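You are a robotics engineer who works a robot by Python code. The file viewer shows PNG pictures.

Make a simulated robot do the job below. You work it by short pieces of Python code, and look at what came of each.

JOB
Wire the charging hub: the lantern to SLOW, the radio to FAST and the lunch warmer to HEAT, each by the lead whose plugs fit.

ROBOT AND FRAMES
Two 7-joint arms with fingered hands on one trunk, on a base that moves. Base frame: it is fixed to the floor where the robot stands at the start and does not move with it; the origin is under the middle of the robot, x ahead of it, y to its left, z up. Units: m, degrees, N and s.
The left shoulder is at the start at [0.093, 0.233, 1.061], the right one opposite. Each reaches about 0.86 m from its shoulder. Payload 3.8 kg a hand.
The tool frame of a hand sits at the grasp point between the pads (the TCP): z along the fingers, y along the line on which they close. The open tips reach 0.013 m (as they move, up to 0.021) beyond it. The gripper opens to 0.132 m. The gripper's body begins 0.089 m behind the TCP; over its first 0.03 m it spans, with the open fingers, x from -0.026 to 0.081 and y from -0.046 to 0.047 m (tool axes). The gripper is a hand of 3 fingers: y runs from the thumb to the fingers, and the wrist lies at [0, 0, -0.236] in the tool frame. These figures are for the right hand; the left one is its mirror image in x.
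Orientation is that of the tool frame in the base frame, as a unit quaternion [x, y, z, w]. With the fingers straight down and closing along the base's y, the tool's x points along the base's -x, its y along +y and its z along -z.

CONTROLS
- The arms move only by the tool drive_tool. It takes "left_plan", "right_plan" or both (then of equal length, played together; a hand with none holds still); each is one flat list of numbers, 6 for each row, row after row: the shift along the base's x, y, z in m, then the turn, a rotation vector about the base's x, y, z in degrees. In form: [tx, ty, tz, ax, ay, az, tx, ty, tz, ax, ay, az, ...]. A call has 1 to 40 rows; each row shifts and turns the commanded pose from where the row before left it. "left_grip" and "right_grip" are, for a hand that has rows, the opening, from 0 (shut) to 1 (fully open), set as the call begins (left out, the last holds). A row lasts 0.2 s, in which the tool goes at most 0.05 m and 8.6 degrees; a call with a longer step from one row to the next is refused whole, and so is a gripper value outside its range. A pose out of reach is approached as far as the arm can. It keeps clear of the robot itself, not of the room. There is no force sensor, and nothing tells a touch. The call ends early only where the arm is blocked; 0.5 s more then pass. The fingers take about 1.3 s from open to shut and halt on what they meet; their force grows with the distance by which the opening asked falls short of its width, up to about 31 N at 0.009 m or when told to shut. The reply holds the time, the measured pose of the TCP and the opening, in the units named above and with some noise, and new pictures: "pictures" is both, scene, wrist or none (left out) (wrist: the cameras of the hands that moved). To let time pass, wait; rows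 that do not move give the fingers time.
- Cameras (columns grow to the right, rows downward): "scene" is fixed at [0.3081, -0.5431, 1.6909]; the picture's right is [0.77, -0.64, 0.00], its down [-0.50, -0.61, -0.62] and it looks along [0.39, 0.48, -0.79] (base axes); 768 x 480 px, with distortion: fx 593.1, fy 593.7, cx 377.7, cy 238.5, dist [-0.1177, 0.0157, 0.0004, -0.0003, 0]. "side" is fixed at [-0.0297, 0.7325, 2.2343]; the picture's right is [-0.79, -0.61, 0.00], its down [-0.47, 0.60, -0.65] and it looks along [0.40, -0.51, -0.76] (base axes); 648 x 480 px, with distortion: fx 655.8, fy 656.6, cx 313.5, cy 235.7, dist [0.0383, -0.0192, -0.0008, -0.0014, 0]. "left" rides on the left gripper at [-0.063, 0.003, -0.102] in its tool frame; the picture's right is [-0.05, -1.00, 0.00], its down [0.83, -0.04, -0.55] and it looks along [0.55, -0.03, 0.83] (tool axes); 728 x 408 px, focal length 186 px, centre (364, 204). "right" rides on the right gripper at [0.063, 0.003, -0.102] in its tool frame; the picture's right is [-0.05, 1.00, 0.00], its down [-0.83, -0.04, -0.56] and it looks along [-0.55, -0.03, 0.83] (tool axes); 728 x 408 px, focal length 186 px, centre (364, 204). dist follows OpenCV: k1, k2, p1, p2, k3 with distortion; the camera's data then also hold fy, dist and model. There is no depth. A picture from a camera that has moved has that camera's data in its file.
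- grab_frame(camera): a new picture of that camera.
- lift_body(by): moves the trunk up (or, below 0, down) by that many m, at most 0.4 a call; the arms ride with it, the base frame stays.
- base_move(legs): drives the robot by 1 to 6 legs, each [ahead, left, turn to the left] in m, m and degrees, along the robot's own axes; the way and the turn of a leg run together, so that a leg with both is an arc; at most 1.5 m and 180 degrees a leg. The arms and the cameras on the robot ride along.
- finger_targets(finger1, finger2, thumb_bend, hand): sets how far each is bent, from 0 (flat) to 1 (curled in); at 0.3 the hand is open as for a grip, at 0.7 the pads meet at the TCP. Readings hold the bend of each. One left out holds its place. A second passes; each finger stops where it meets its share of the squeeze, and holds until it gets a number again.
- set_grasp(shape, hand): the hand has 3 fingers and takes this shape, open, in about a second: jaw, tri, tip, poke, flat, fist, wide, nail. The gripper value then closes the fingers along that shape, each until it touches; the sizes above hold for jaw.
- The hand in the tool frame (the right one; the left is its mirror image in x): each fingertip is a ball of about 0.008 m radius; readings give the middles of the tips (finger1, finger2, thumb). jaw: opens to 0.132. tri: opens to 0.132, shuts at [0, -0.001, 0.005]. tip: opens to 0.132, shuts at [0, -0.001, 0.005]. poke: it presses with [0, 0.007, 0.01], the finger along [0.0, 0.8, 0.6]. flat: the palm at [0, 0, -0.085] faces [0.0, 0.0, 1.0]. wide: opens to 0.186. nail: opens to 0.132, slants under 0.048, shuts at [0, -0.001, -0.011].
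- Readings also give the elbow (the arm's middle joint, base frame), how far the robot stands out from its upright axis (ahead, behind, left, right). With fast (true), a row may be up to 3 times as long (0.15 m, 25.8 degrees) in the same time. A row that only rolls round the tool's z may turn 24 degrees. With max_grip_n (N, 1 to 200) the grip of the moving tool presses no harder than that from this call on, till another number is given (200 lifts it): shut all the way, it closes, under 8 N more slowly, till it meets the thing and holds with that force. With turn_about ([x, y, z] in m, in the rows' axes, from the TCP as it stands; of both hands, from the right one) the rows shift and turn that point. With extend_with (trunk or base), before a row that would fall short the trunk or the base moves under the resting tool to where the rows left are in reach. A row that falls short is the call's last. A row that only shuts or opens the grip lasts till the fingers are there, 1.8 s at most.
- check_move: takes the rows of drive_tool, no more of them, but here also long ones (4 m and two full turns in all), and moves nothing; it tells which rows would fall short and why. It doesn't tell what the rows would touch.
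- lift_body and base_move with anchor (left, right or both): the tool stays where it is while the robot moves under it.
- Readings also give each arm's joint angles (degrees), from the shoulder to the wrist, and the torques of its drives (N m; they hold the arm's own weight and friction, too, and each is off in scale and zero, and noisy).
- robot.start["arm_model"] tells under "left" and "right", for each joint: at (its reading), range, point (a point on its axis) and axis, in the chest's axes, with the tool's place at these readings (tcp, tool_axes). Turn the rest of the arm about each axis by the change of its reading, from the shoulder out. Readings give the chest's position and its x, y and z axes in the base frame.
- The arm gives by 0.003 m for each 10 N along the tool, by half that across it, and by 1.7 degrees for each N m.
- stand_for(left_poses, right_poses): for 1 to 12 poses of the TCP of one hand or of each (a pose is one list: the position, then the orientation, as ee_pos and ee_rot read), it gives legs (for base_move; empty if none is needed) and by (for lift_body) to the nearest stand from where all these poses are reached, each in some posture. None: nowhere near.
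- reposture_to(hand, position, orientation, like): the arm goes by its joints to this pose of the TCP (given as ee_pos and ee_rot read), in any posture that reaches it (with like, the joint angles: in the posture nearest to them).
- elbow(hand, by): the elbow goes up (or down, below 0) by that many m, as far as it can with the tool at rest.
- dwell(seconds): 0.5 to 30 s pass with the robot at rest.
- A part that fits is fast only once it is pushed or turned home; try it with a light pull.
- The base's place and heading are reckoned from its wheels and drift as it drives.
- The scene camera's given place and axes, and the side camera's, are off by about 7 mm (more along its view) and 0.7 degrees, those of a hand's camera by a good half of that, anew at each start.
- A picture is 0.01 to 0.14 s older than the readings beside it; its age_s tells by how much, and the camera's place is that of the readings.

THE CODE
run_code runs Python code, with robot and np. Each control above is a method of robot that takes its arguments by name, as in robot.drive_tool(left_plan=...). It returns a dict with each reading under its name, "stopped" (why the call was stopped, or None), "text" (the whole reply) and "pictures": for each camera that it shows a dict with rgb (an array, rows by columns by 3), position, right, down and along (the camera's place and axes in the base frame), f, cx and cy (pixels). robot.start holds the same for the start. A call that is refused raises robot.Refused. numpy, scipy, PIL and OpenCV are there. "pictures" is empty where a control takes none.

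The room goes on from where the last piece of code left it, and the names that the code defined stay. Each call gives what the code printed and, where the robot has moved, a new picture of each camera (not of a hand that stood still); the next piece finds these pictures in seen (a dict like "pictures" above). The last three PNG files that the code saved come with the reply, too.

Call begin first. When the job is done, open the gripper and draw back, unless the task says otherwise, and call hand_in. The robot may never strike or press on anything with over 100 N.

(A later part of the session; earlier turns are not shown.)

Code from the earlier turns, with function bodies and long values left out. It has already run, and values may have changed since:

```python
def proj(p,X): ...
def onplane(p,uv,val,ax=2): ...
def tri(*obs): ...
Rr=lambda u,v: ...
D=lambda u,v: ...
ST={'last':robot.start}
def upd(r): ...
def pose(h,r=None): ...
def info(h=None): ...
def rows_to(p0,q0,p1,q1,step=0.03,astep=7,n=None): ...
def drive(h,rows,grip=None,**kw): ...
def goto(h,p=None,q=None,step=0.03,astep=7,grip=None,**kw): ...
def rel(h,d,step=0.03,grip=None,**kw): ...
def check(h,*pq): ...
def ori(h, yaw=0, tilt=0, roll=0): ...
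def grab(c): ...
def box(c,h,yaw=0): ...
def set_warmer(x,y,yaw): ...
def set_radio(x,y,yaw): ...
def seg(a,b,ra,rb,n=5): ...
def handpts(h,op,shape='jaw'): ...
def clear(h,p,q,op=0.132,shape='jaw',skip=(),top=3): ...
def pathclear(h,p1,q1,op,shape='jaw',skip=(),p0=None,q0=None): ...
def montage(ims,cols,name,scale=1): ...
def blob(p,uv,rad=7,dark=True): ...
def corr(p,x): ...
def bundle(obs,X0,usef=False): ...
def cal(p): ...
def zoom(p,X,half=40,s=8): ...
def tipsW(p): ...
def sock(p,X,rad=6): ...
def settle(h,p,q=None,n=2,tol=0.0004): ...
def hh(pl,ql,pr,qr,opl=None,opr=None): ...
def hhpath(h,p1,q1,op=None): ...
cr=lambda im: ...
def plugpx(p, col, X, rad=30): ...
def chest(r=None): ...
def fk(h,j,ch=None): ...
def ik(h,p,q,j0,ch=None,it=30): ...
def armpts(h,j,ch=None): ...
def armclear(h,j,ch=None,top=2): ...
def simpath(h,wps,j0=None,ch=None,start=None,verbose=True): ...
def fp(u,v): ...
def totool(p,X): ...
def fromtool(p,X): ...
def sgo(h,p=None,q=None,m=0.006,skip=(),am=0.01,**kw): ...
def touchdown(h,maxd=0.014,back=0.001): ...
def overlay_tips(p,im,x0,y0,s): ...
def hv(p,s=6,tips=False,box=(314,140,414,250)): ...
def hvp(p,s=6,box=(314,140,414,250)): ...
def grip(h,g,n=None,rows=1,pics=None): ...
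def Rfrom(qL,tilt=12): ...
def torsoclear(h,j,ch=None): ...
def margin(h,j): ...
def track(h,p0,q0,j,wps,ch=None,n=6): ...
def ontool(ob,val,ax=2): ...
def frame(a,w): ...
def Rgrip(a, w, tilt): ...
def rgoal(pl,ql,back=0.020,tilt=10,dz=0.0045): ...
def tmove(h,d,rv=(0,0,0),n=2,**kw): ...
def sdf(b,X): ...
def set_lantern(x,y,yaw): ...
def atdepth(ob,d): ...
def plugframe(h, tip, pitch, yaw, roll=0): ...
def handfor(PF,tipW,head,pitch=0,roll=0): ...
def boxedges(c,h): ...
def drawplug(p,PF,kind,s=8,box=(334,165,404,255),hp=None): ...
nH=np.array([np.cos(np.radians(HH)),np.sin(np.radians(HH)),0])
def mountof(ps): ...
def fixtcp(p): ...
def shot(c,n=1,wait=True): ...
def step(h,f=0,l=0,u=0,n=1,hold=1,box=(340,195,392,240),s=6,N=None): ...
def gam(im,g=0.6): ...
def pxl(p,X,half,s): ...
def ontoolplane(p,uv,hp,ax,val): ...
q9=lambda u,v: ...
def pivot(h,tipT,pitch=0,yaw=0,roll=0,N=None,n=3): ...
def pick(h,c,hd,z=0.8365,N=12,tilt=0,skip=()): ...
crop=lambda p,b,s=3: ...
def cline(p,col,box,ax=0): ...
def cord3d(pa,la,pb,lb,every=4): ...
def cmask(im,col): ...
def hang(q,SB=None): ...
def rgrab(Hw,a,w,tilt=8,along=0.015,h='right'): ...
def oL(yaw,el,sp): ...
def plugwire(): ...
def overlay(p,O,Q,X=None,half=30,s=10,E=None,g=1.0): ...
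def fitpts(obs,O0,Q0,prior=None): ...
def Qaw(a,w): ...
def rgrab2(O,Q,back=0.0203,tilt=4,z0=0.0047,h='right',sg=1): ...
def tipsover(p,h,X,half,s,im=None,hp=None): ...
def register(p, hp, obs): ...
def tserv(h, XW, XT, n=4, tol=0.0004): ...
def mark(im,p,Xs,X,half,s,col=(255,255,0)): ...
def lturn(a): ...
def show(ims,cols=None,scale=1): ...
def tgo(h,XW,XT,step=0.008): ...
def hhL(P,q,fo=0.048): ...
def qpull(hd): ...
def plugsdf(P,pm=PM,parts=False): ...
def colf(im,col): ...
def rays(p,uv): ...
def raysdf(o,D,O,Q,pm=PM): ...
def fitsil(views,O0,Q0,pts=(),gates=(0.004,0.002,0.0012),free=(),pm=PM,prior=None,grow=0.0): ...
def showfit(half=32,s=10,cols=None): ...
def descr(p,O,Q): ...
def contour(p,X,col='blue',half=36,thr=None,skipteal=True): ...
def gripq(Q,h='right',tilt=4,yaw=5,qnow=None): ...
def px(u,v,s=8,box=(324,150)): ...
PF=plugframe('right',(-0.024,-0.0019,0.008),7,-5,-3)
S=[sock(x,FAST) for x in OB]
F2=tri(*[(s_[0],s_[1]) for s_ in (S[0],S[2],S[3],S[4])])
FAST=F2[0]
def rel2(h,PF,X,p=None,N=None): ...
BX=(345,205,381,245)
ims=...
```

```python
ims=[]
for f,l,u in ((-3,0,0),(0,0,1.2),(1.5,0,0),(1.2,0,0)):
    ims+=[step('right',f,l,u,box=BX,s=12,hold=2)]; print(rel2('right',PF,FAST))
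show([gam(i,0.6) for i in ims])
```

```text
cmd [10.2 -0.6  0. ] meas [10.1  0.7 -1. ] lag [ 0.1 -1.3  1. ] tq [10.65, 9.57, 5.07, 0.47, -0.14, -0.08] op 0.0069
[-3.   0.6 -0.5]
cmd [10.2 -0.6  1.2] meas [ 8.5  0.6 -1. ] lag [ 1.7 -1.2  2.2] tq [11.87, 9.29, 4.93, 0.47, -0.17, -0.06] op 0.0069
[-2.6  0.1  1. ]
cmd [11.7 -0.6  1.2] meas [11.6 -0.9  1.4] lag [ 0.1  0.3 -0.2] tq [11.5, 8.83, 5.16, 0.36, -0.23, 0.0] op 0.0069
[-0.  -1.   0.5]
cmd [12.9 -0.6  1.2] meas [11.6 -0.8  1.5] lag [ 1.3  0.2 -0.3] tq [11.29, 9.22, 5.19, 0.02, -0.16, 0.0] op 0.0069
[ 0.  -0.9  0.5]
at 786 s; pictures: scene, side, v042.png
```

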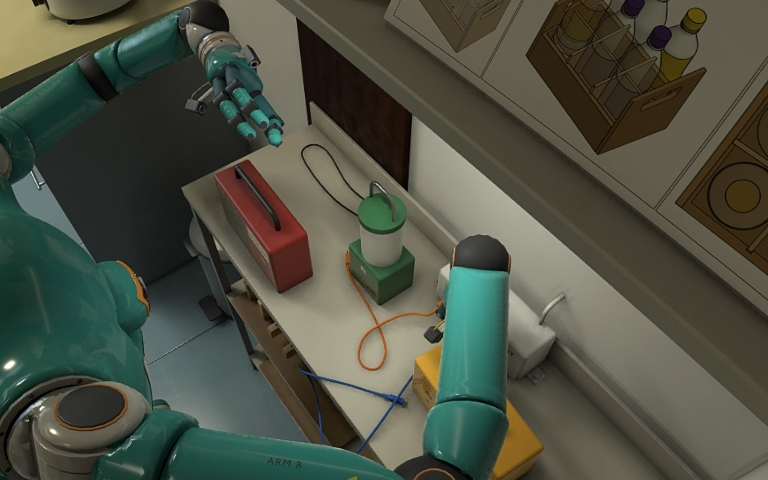

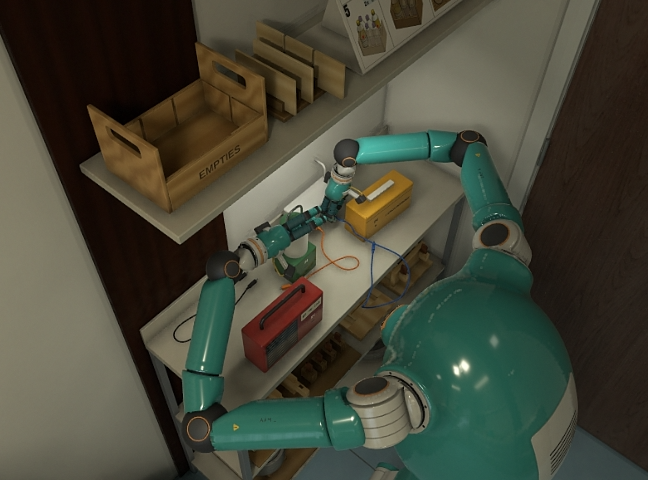

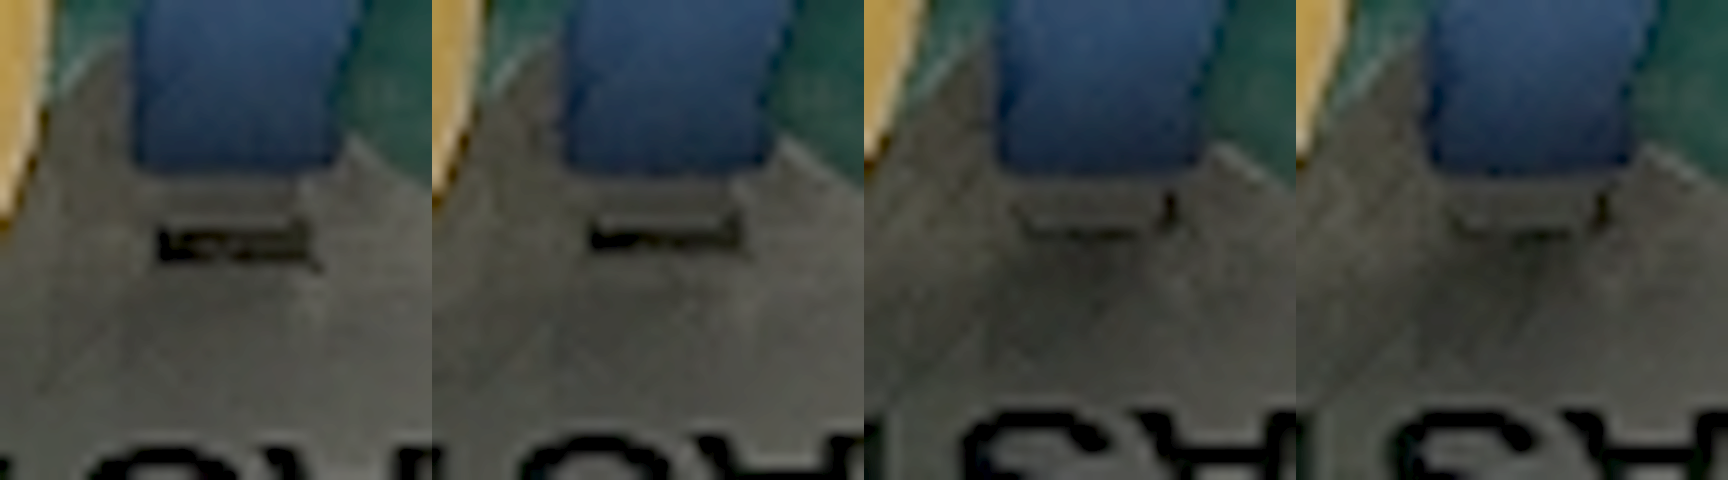

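```python
ims=[]
for f,l,u in ((1.2,0.3,0),(1.2,0,0),(1.2,0,0)):
    ims+=[step('right',f,l,u,box=BX,s=12,hold=2)]; print(rel2('right',PF,FAST))
show([gam(i,0.6) for i in ims])
```

```text
cmd [14.1 -0.3  1.2] meas [13.   0.1 -0.2] lag [ 1.1 -0.4  1.4] tq [12.49, 9.23, 5.73, -0.3, -0.6, 0.25] op 0.0069
[ 0.3 -0.9  0.3]
cmd [15.3 -0.3  1.2] meas [13.3  0.3  0.3] lag [ 2.  -0.6  0.9] tq [13.08, 8.4, 6.02, -0.18, -0.43, 0.33] op 0.0069
[2.2 0.3 0.5]
cmd [16.5 -0.3  1.2] meas [13.6  0.3  0.4] lag [ 2.9 -0.6  0.8] tq [13.11, 9.03, 6.02, 0.08, -0.74, 0.68] op 0.0069
[1.1 0.3 0.5]
at 788 s; pictures: scene, side, v043.png
```

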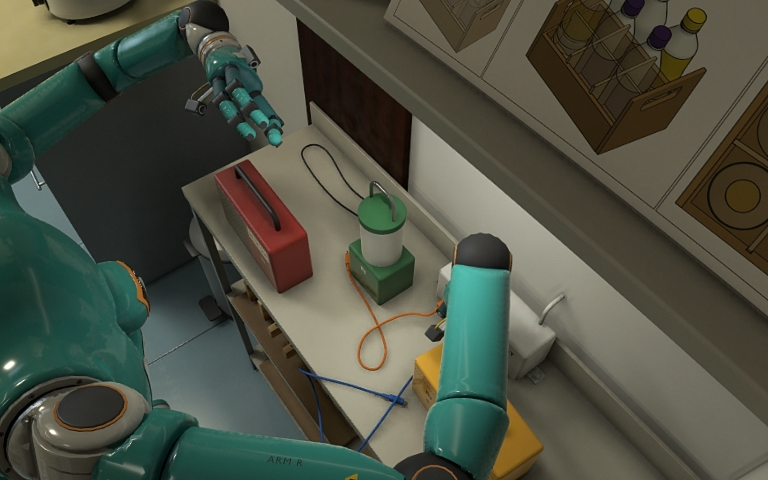

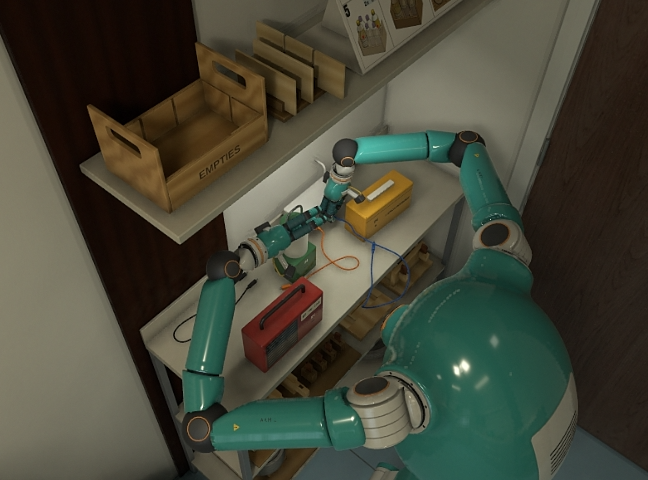

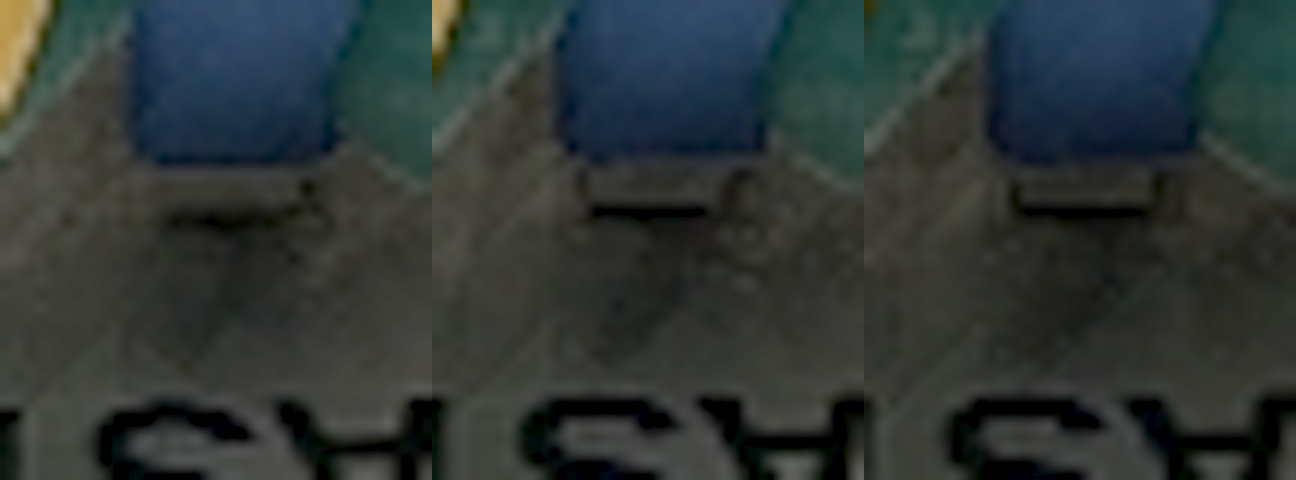

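```python
BX=(340,180,392,245)
ims=[]
for f,l,u in ((1.5,0,0),(1.5,0,0)):
    ims+=[step('right',f,l,u,box=BX,s=12,hold=2)]; print(rel2('right',PF,FAST))
show([gam(i,0.6) for i in ims])
```

```text
cmd [18.  -0.3  1.2] meas [15.3 -0.4 -0.4] lag [2.7 0.1 1.6] tq [13.34, 9.12, 6.31, -0.96, -1.29, 0.86] op 0.0069
[ 1.7 -0.3 -0.3]
cmd [19.5 -0.3  1.2] meas [15.8 -0.4 -0.9] lag [3.7 0.1 2.1] tq [13.41, 9.3, 6.56, -1.34, -1.53, 0.94] op 0.0069
[2.2 0.7 0.8]
at 789 s; pictures: scene, side, v044.png
```

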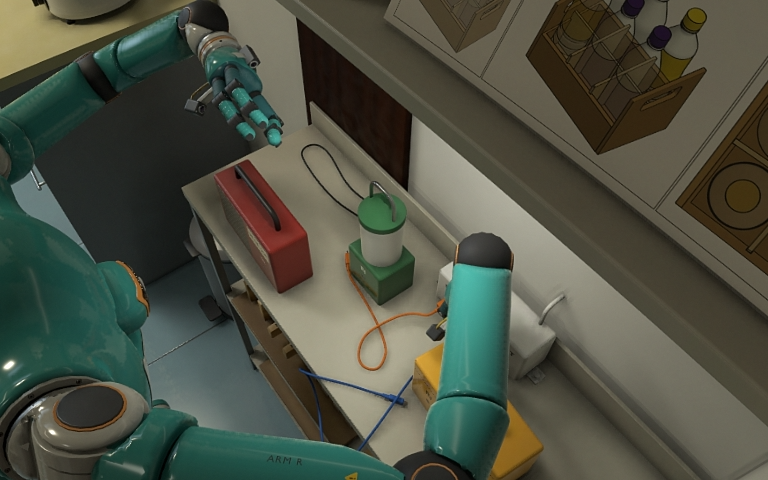

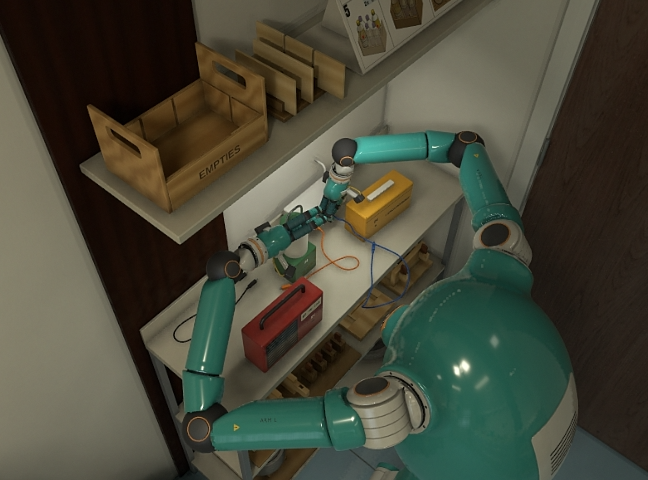

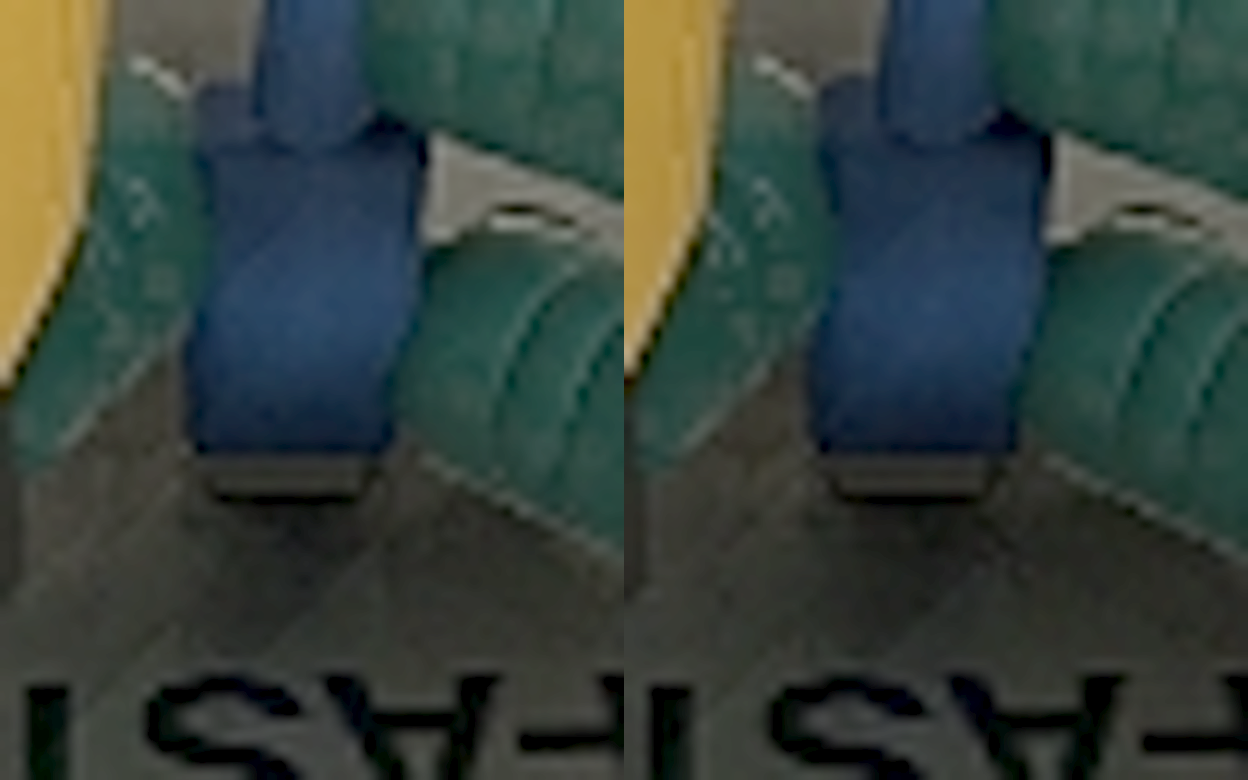

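```python
ims=[]
for k in range(2):
    pivot('right',PF['tip'],pitch=2.5)
    ims+=[step('right',0,0,0,box=BX,s=12,hold=2)]; print(rel2('right',PF,FAST))
show([gam(i,0.6) for i in ims])
```

```text
cmd [19.5 -0.3  1.2] meas [15.1  0.5 -0.7] lag [ 4.4 -0.8  1.9] tq [13.54, 10.39, 6.42, -1.31, -1.67, 0.92] op 0.0069
[3.  0.4 0.7]
cmd [19.5 -0.3  1.2] meas [16.4  0.7  0.5] lag [ 3.1 -1.   0.7] tq [13.22, 10.16, 6.65, -1.28, -1.57, 0.74] op 0.0073
[ 4.1 -0.2 -0.2]
at 792 s; pictures: scene, right, side, v045.png
```

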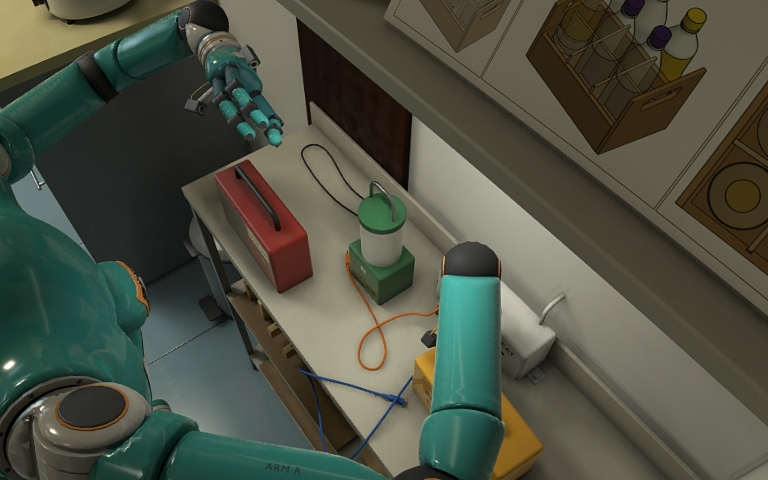

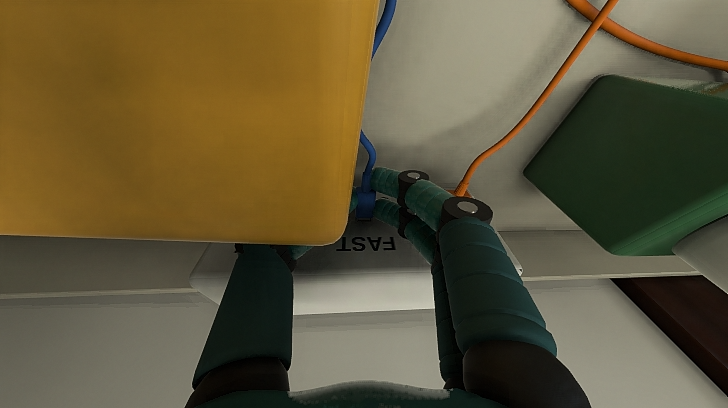

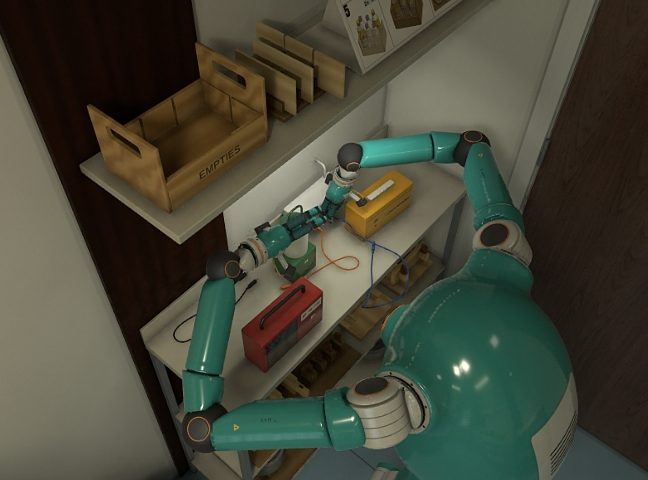

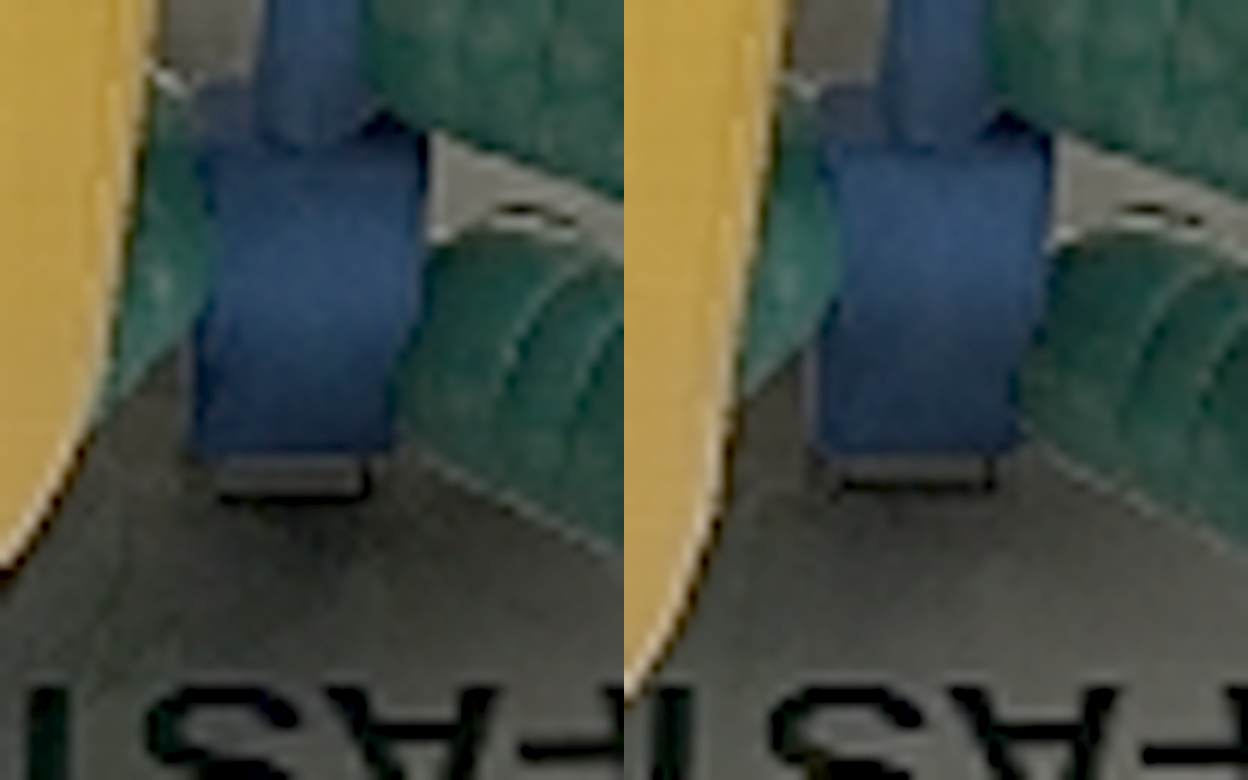

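```python
ims=[]
for f,l,u in ((1.5,0,0),(1.5,0,0)):
    ims+=[step('right',f,l,u,box=BX,s=12,hold=2)]; print(rel2('right',PF,FAST),ST['last']['right_fingertips'])
show([gam(i,0.6) for i in ims])
```

```text
cmd [21.  -0.3  1.2] meas [16.7  0.7  0.2] lag [ 4.3 -1.   1. ] tq [13.72, 9.92, 6.8, -1.6, -1.89, 1.02] op 0.0073
[ 4.5 -0.1 -0.7] [[0.0121, 0.0098, 0.0048], [-0.0119, 0.0122, 0.0049], [-0.0009, -0.0115, 0.0046]]
cmd [22.5 -0.3  1.2] meas [17.2  1.2  0.4] lag [ 5.3 -1.5  0.8] tq [14.1, 9.44, 7.22, -2.2, -2.19, 1.22] op 0.0073
[ 4.4 -0.9  0.3] [[0.0121, 0.0098, 0.0048], [-0.0119, 0.0122, 0.0049], [-0.0009, -0.0115, 0.0046]]
at 794 s; pictures: scene, side, v046.png
```

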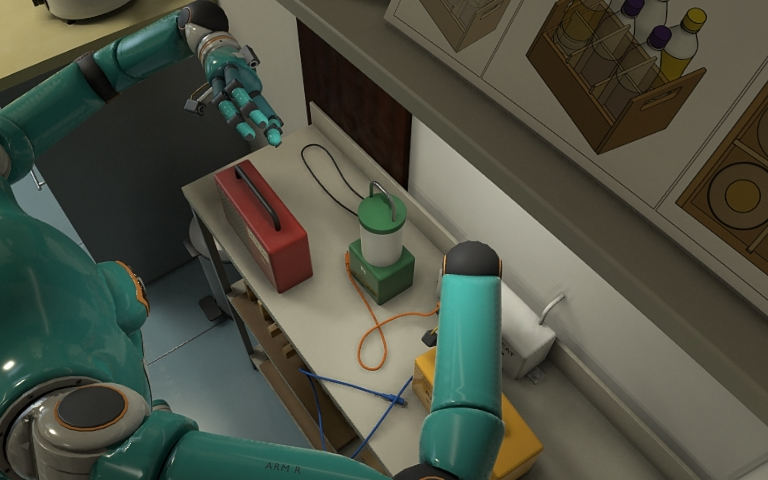

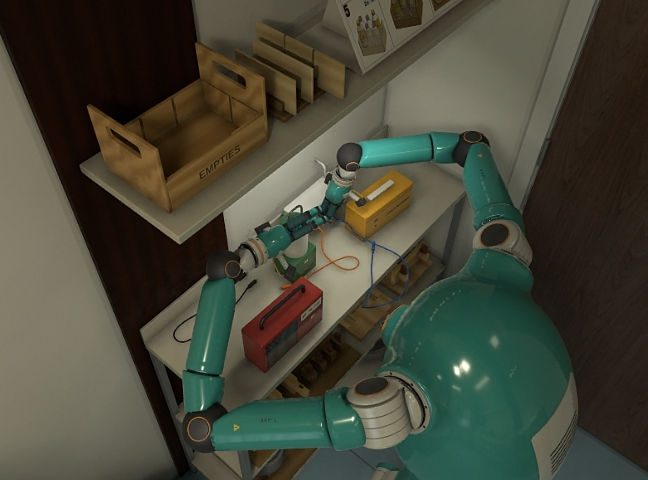

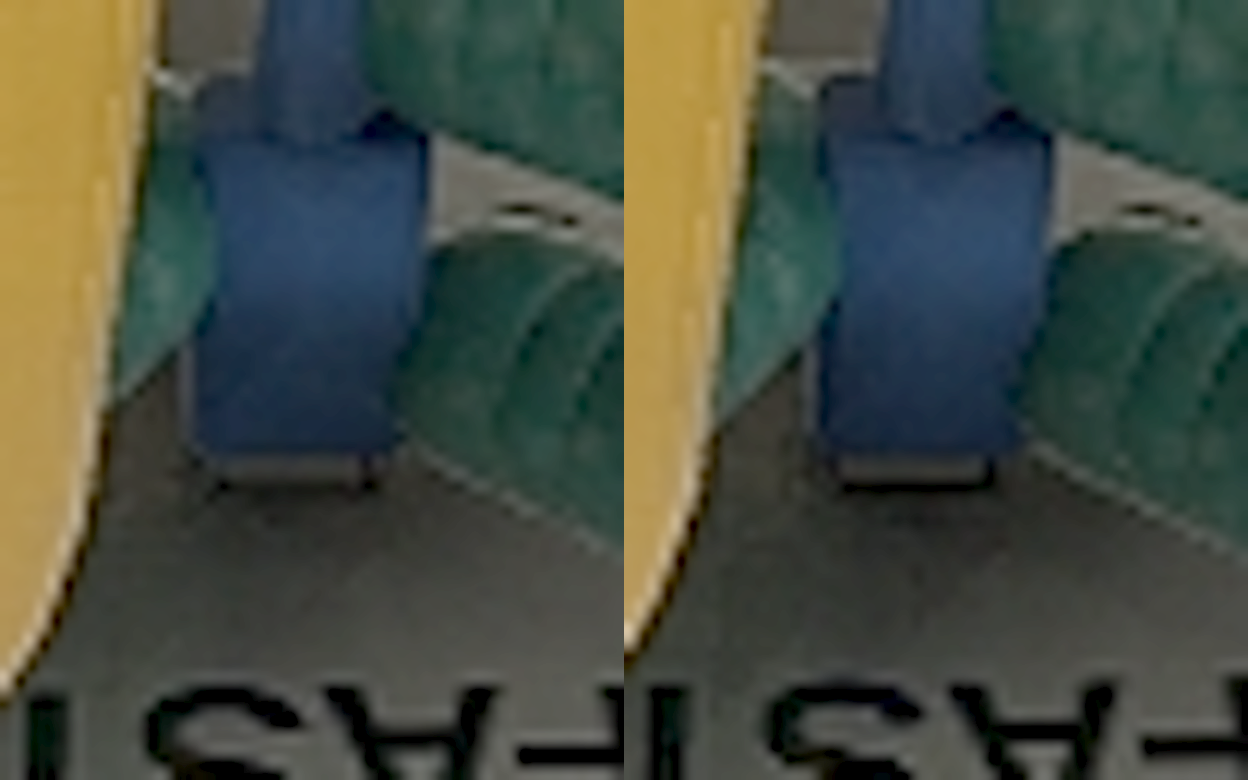

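```python
ims=[]
BX=(345,182,385,242)
for f,l,u in ((0,0,-1.2),(0,0,-0.8),(0,1.0,0.8),(0,-2,0)):
    ims+=[step('right',f,l,u,box=BX,s=12,hold=2)]; print(rel2('right',PF,FAST))
show([gam(i,0.6) for i in ims])
```

```text
cmd [22.5 -0.3  0. ] meas [17.8  1.6 -0.7] lag [ 4.7 -1.9  0.7] tq [13.69, 9.45, 6.78, -1.52, -2.03, 1.26] op 0.0073
[ 4.3 -0.2 -1.5]
cmd [22.5 -0.3 -0.8] meas [18.2  1.7 -1.1] lag [ 4.3 -2.   0.3] tq [12.76, 9.65, 6.35, -1.43, -1.81, 1.1] op 0.0074
[ 5.2  0.5 -1.7]
cmd [22.5  0.7  0. ] meas [17.3  1.5 -1.8] lag [ 5.2 -0.8  1.8] tq [13.51, 8.22, 6.38, -1.4, -1.56, 1.22] op 0.0074
[ 5.2  0.8 -1.9]
cmd [22.5 -1.3  0. ] meas [17.1 -0.  -0.1] lag [ 5.4 -1.3  0.1] tq [12.48, 10.5, 6.19, -1.96, -1.78, 0.86] op 0.0075
[ 6.1  0.4 -0.8]
at 797 s; pictures: scene, side, v047.png
```

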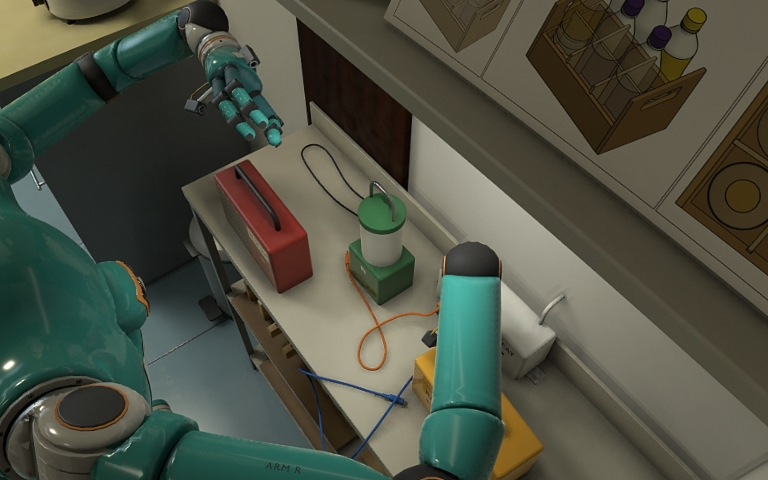

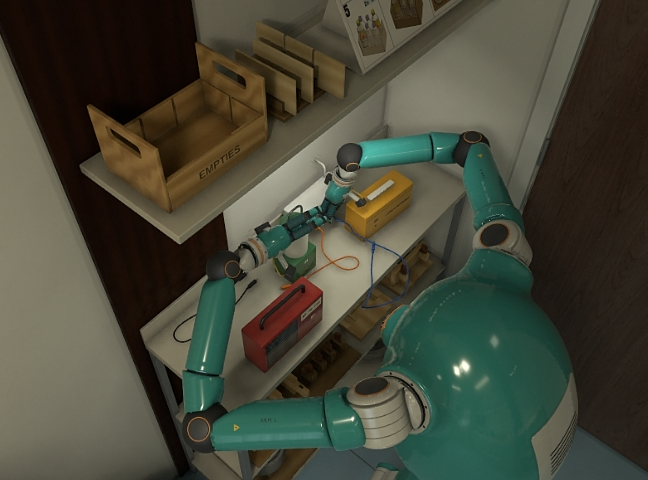

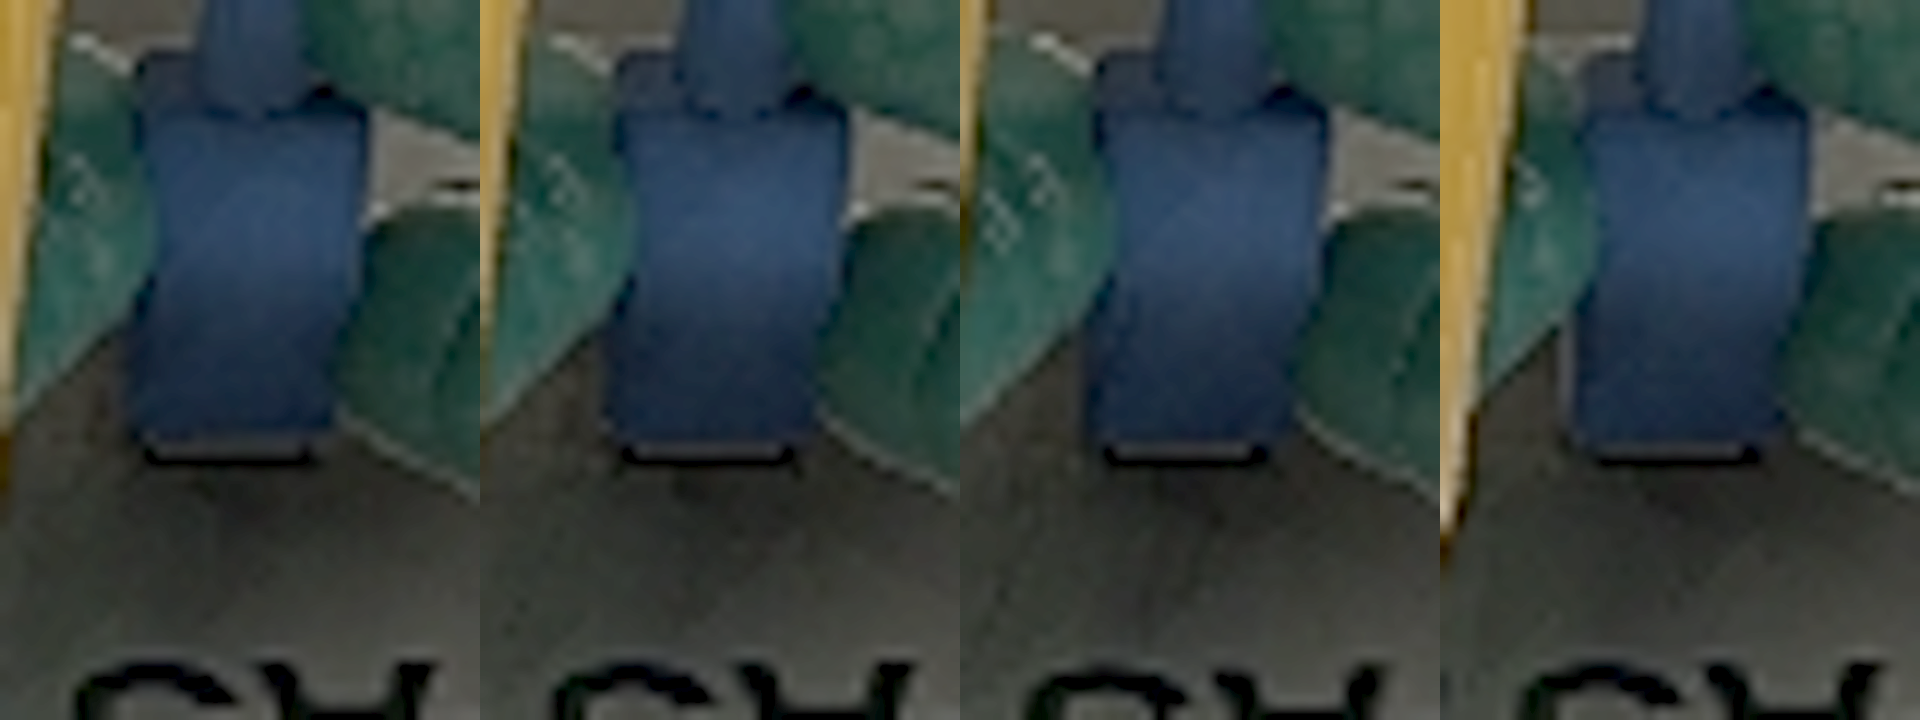

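```python
ims=[]
ims+=[step('right',-3,0.7,-0.3,box=BX,s=12,hold=2)]
ims+=[step('right',-1.5,0,0,box=BX,s=12,hold=2)]
grip('right',0.125,12)
ims+=[step('right',0,0,0,box=BX,s=12,hold=1)]; print(rel2('right',PF,FAST))
show([gam(i,0.6) for i in ims])
```

```text
cmd [19.5 -0.6 -0.3] meas [16.8  0.2  0.2] lag [ 2.7 -0.8 -0.5] tq [11.78, 8.44, 5.66, -0.46, -0.8, 0.51] op 0.0075
cmd [18.  -0.6 -0.3] meas [17.5  0.8 -0.9] lag [ 0.5 -1.4  0.6] tq [11.18, 8.5, 5.47, 0.28, -0.36, 0.21] op 0.0075
grip 0.0176 [[0.012, 0.0161, 0.0048], [-0.0118, 0.0164, 0.0044], [0.0003, -0.0162, 0.0042]] [0.65, 0.65, 0.64]
cmd [18.  -0.6 -0.3] meas [17.7  0.9 -1.2] lag [ 0.3 -1.5  0.9] tq [10.91, 9.21, 5.16, 0.68, -0.2, 0.01] op 0.0175
[4.2 0.4 0.1]
at 800 s; pictures: scene, right, side, v048.png
```

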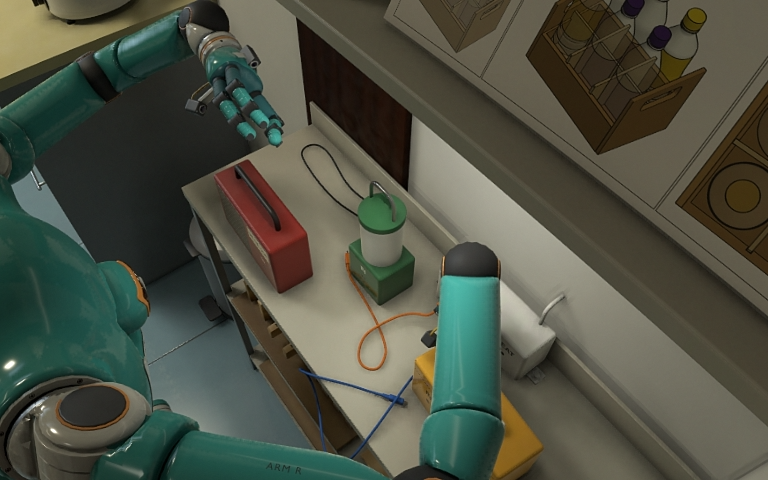

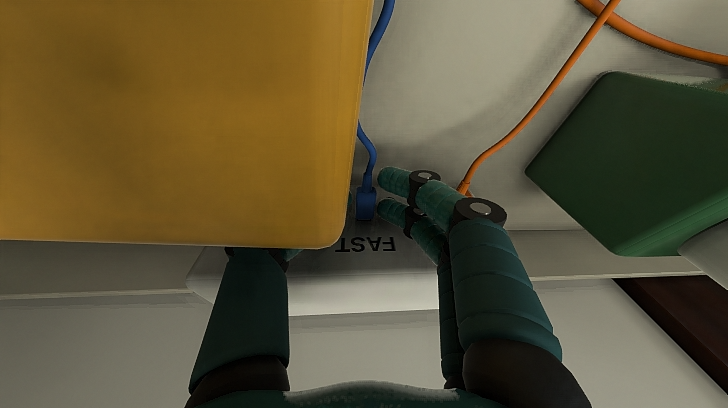

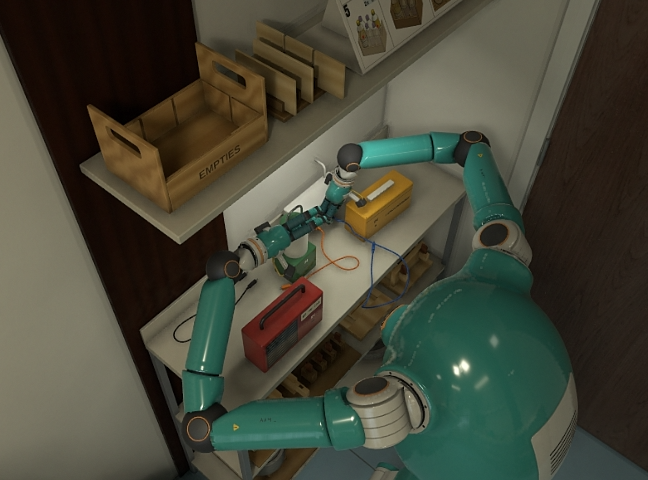

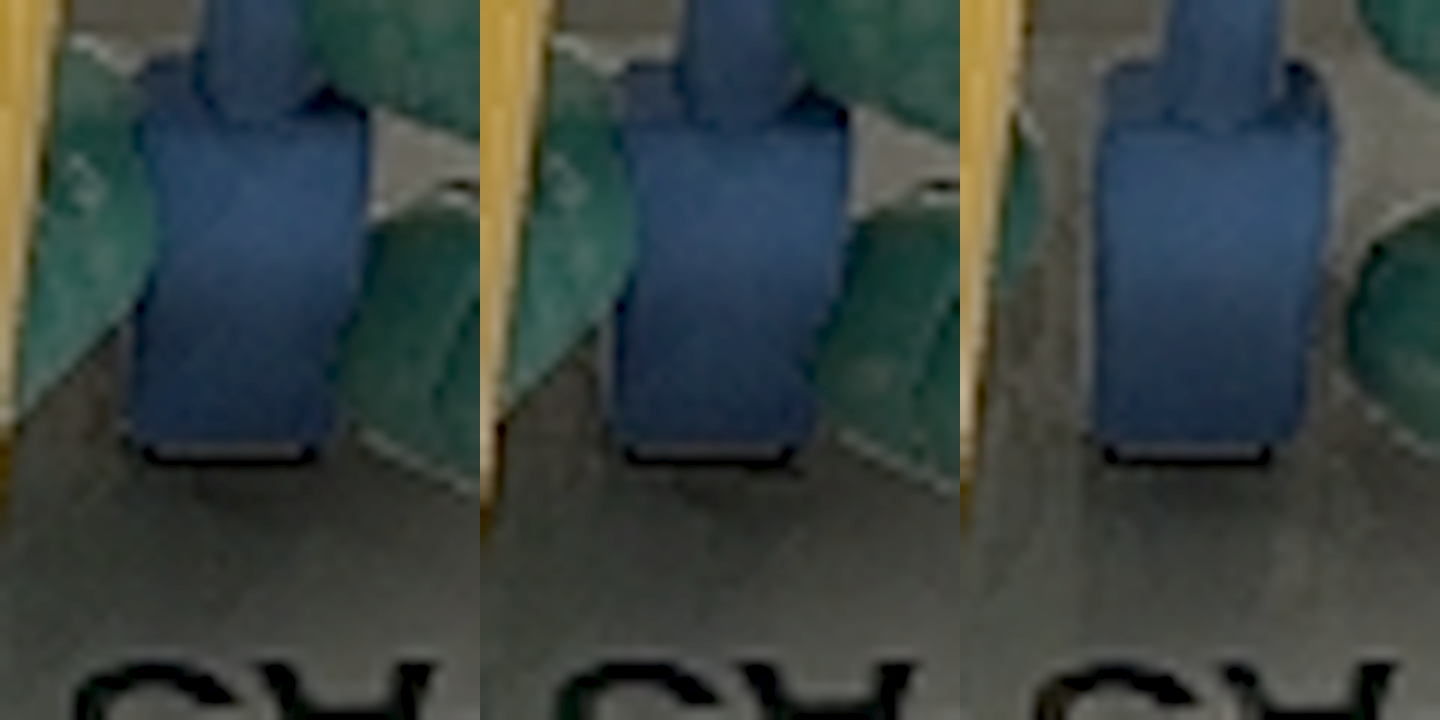

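```python
BALL=np.array([0,0,0.0047])
def ballrel(h,X,N=None,n=3):
    N=nH if N is None else N; p=shot(h,n); ST['p']=p; d=(fromtool(p,BALL)-X)*1000; return np.array([d@N,d@[-N[1],N[0],0],d[2]]).round(1)
print(ballrel('right',FAST))
step('right',-4.0,0,0,n=2)
pivot('right',BALL,pitch=-6)
print(ballrel('right',FAST)); p=ST['p']
print(np.degrees(np.arcsin(pose('right')[1].apply([0,0,1])[0])))
show([gam(hv(p,10,box=(335,170,400,245)),0.6)])
```

```text
[-20.   -0.1  -1.4]
cmd [14.  -0.6 -0.3] meas [12.7 -0.1 -0.9] lag [ 1.3 -0.5  0.6] tq [10.48, 9.36, 5.31, 0.39, -0.07, 0.03] op 0.0175
[-23.1   0.3  -1.5]
5.8583938821154735
at 803 s; pictures: scene, right, side, v049.png
```

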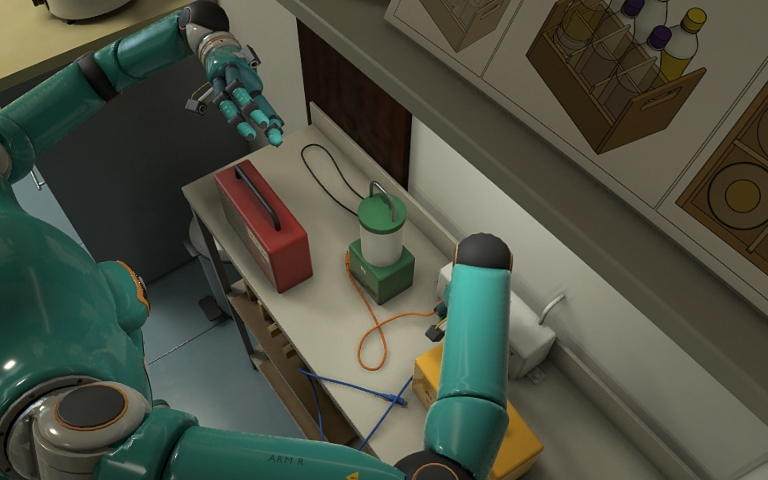

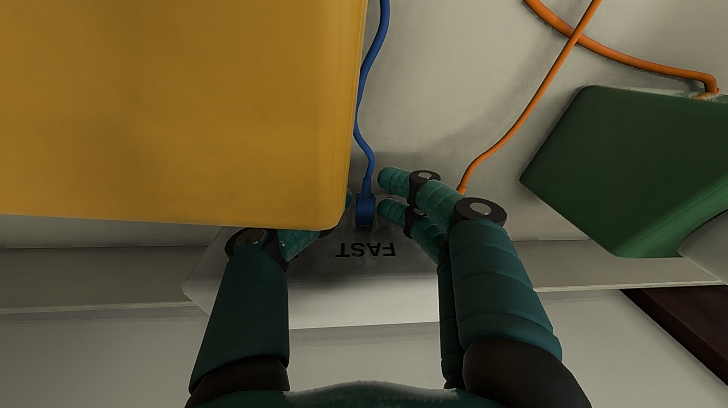

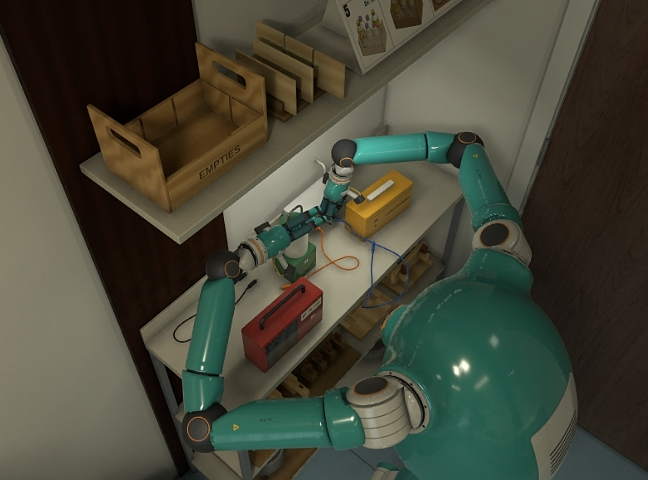

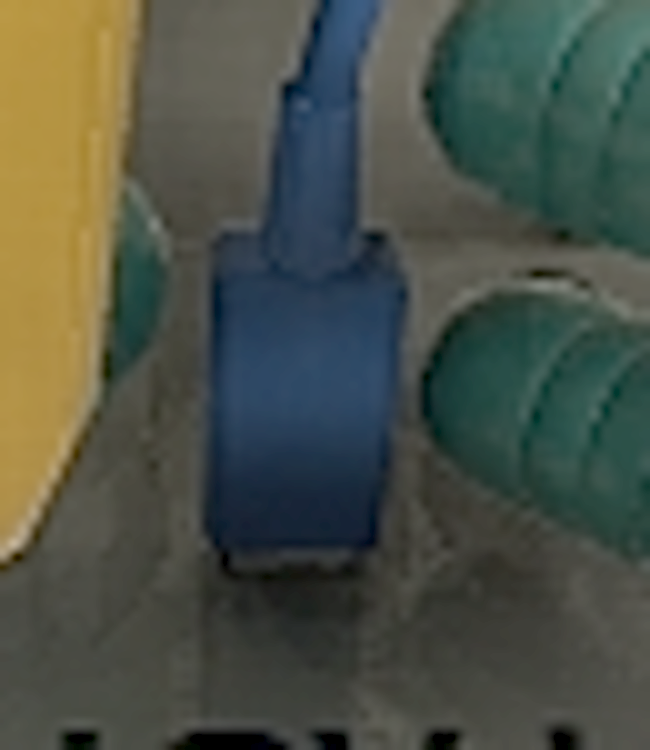

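```python
BX=(345,182,385,242)
ims=[step('right',0,0,1.5,box=BX,s=12,hold=2)]; print(ballrel('right',FAST))
grip('right',0,6); grip('right',0,12)
CMD={'d':np.zeros(3),'p0':pose('right')[0]}
ims+=[step('right',0,0,0,box=BX,s=12,hold=1)]
ims+=[step('right',3,0,0,n=2,box=BX,s=12,hold=2)]
ims+=[step('right',2,0,0,box=BX,s=12,hold=2)]
show([gam(i,0.6) for i in ims])
```

```text
cmd [14.  -0.6  1.2] meas [13.4 -0.3 -1.7] lag [ 0.6 -0.3  2.9] tq [11.8, 8.78, 4.99, 0.58, -0.12, 0.0] op 0.0175
[-22.8  -0.9  -0.7]
grip 0.0079 [[0.0123, 0.0105, 0.0047], [-0.012, 0.0123, 0.0044], [0.0001, -0.0135, 0.0042]] [0.69, 0.68, 0.67]
grip 0.007 [[0.0123, 0.0105, 0.0047], [-0.012, 0.0123, 0.0044], [0.0001, -0.0135, 0.0042]] [0.69, 0.68, 0.67]
cmd [0. 0. 0.] meas [0. 0. 0.] lag [0. 0. 0.] tq [11.56, 8.88, 4.93, 0.17, -0.18, -0.03] op 0.007
cmd [3. 0. 0.] meas [0.4 1.1 0. ] lag [ 2.6 -1.1  0. ] tq [12.96, 9.55, 6.25, -0.13, -1.06, 0.65] op 0.007
cmd [5. 0. 0.] meas [ 0.4 -0.1 -0.1] lag [4.6 0.1 0.1] tq [13.05, 9.04, 6.14, -0.94, -1.46, 0.95] op 0.0067
at 809 s; pictures: scene, right, side, v050.png
```

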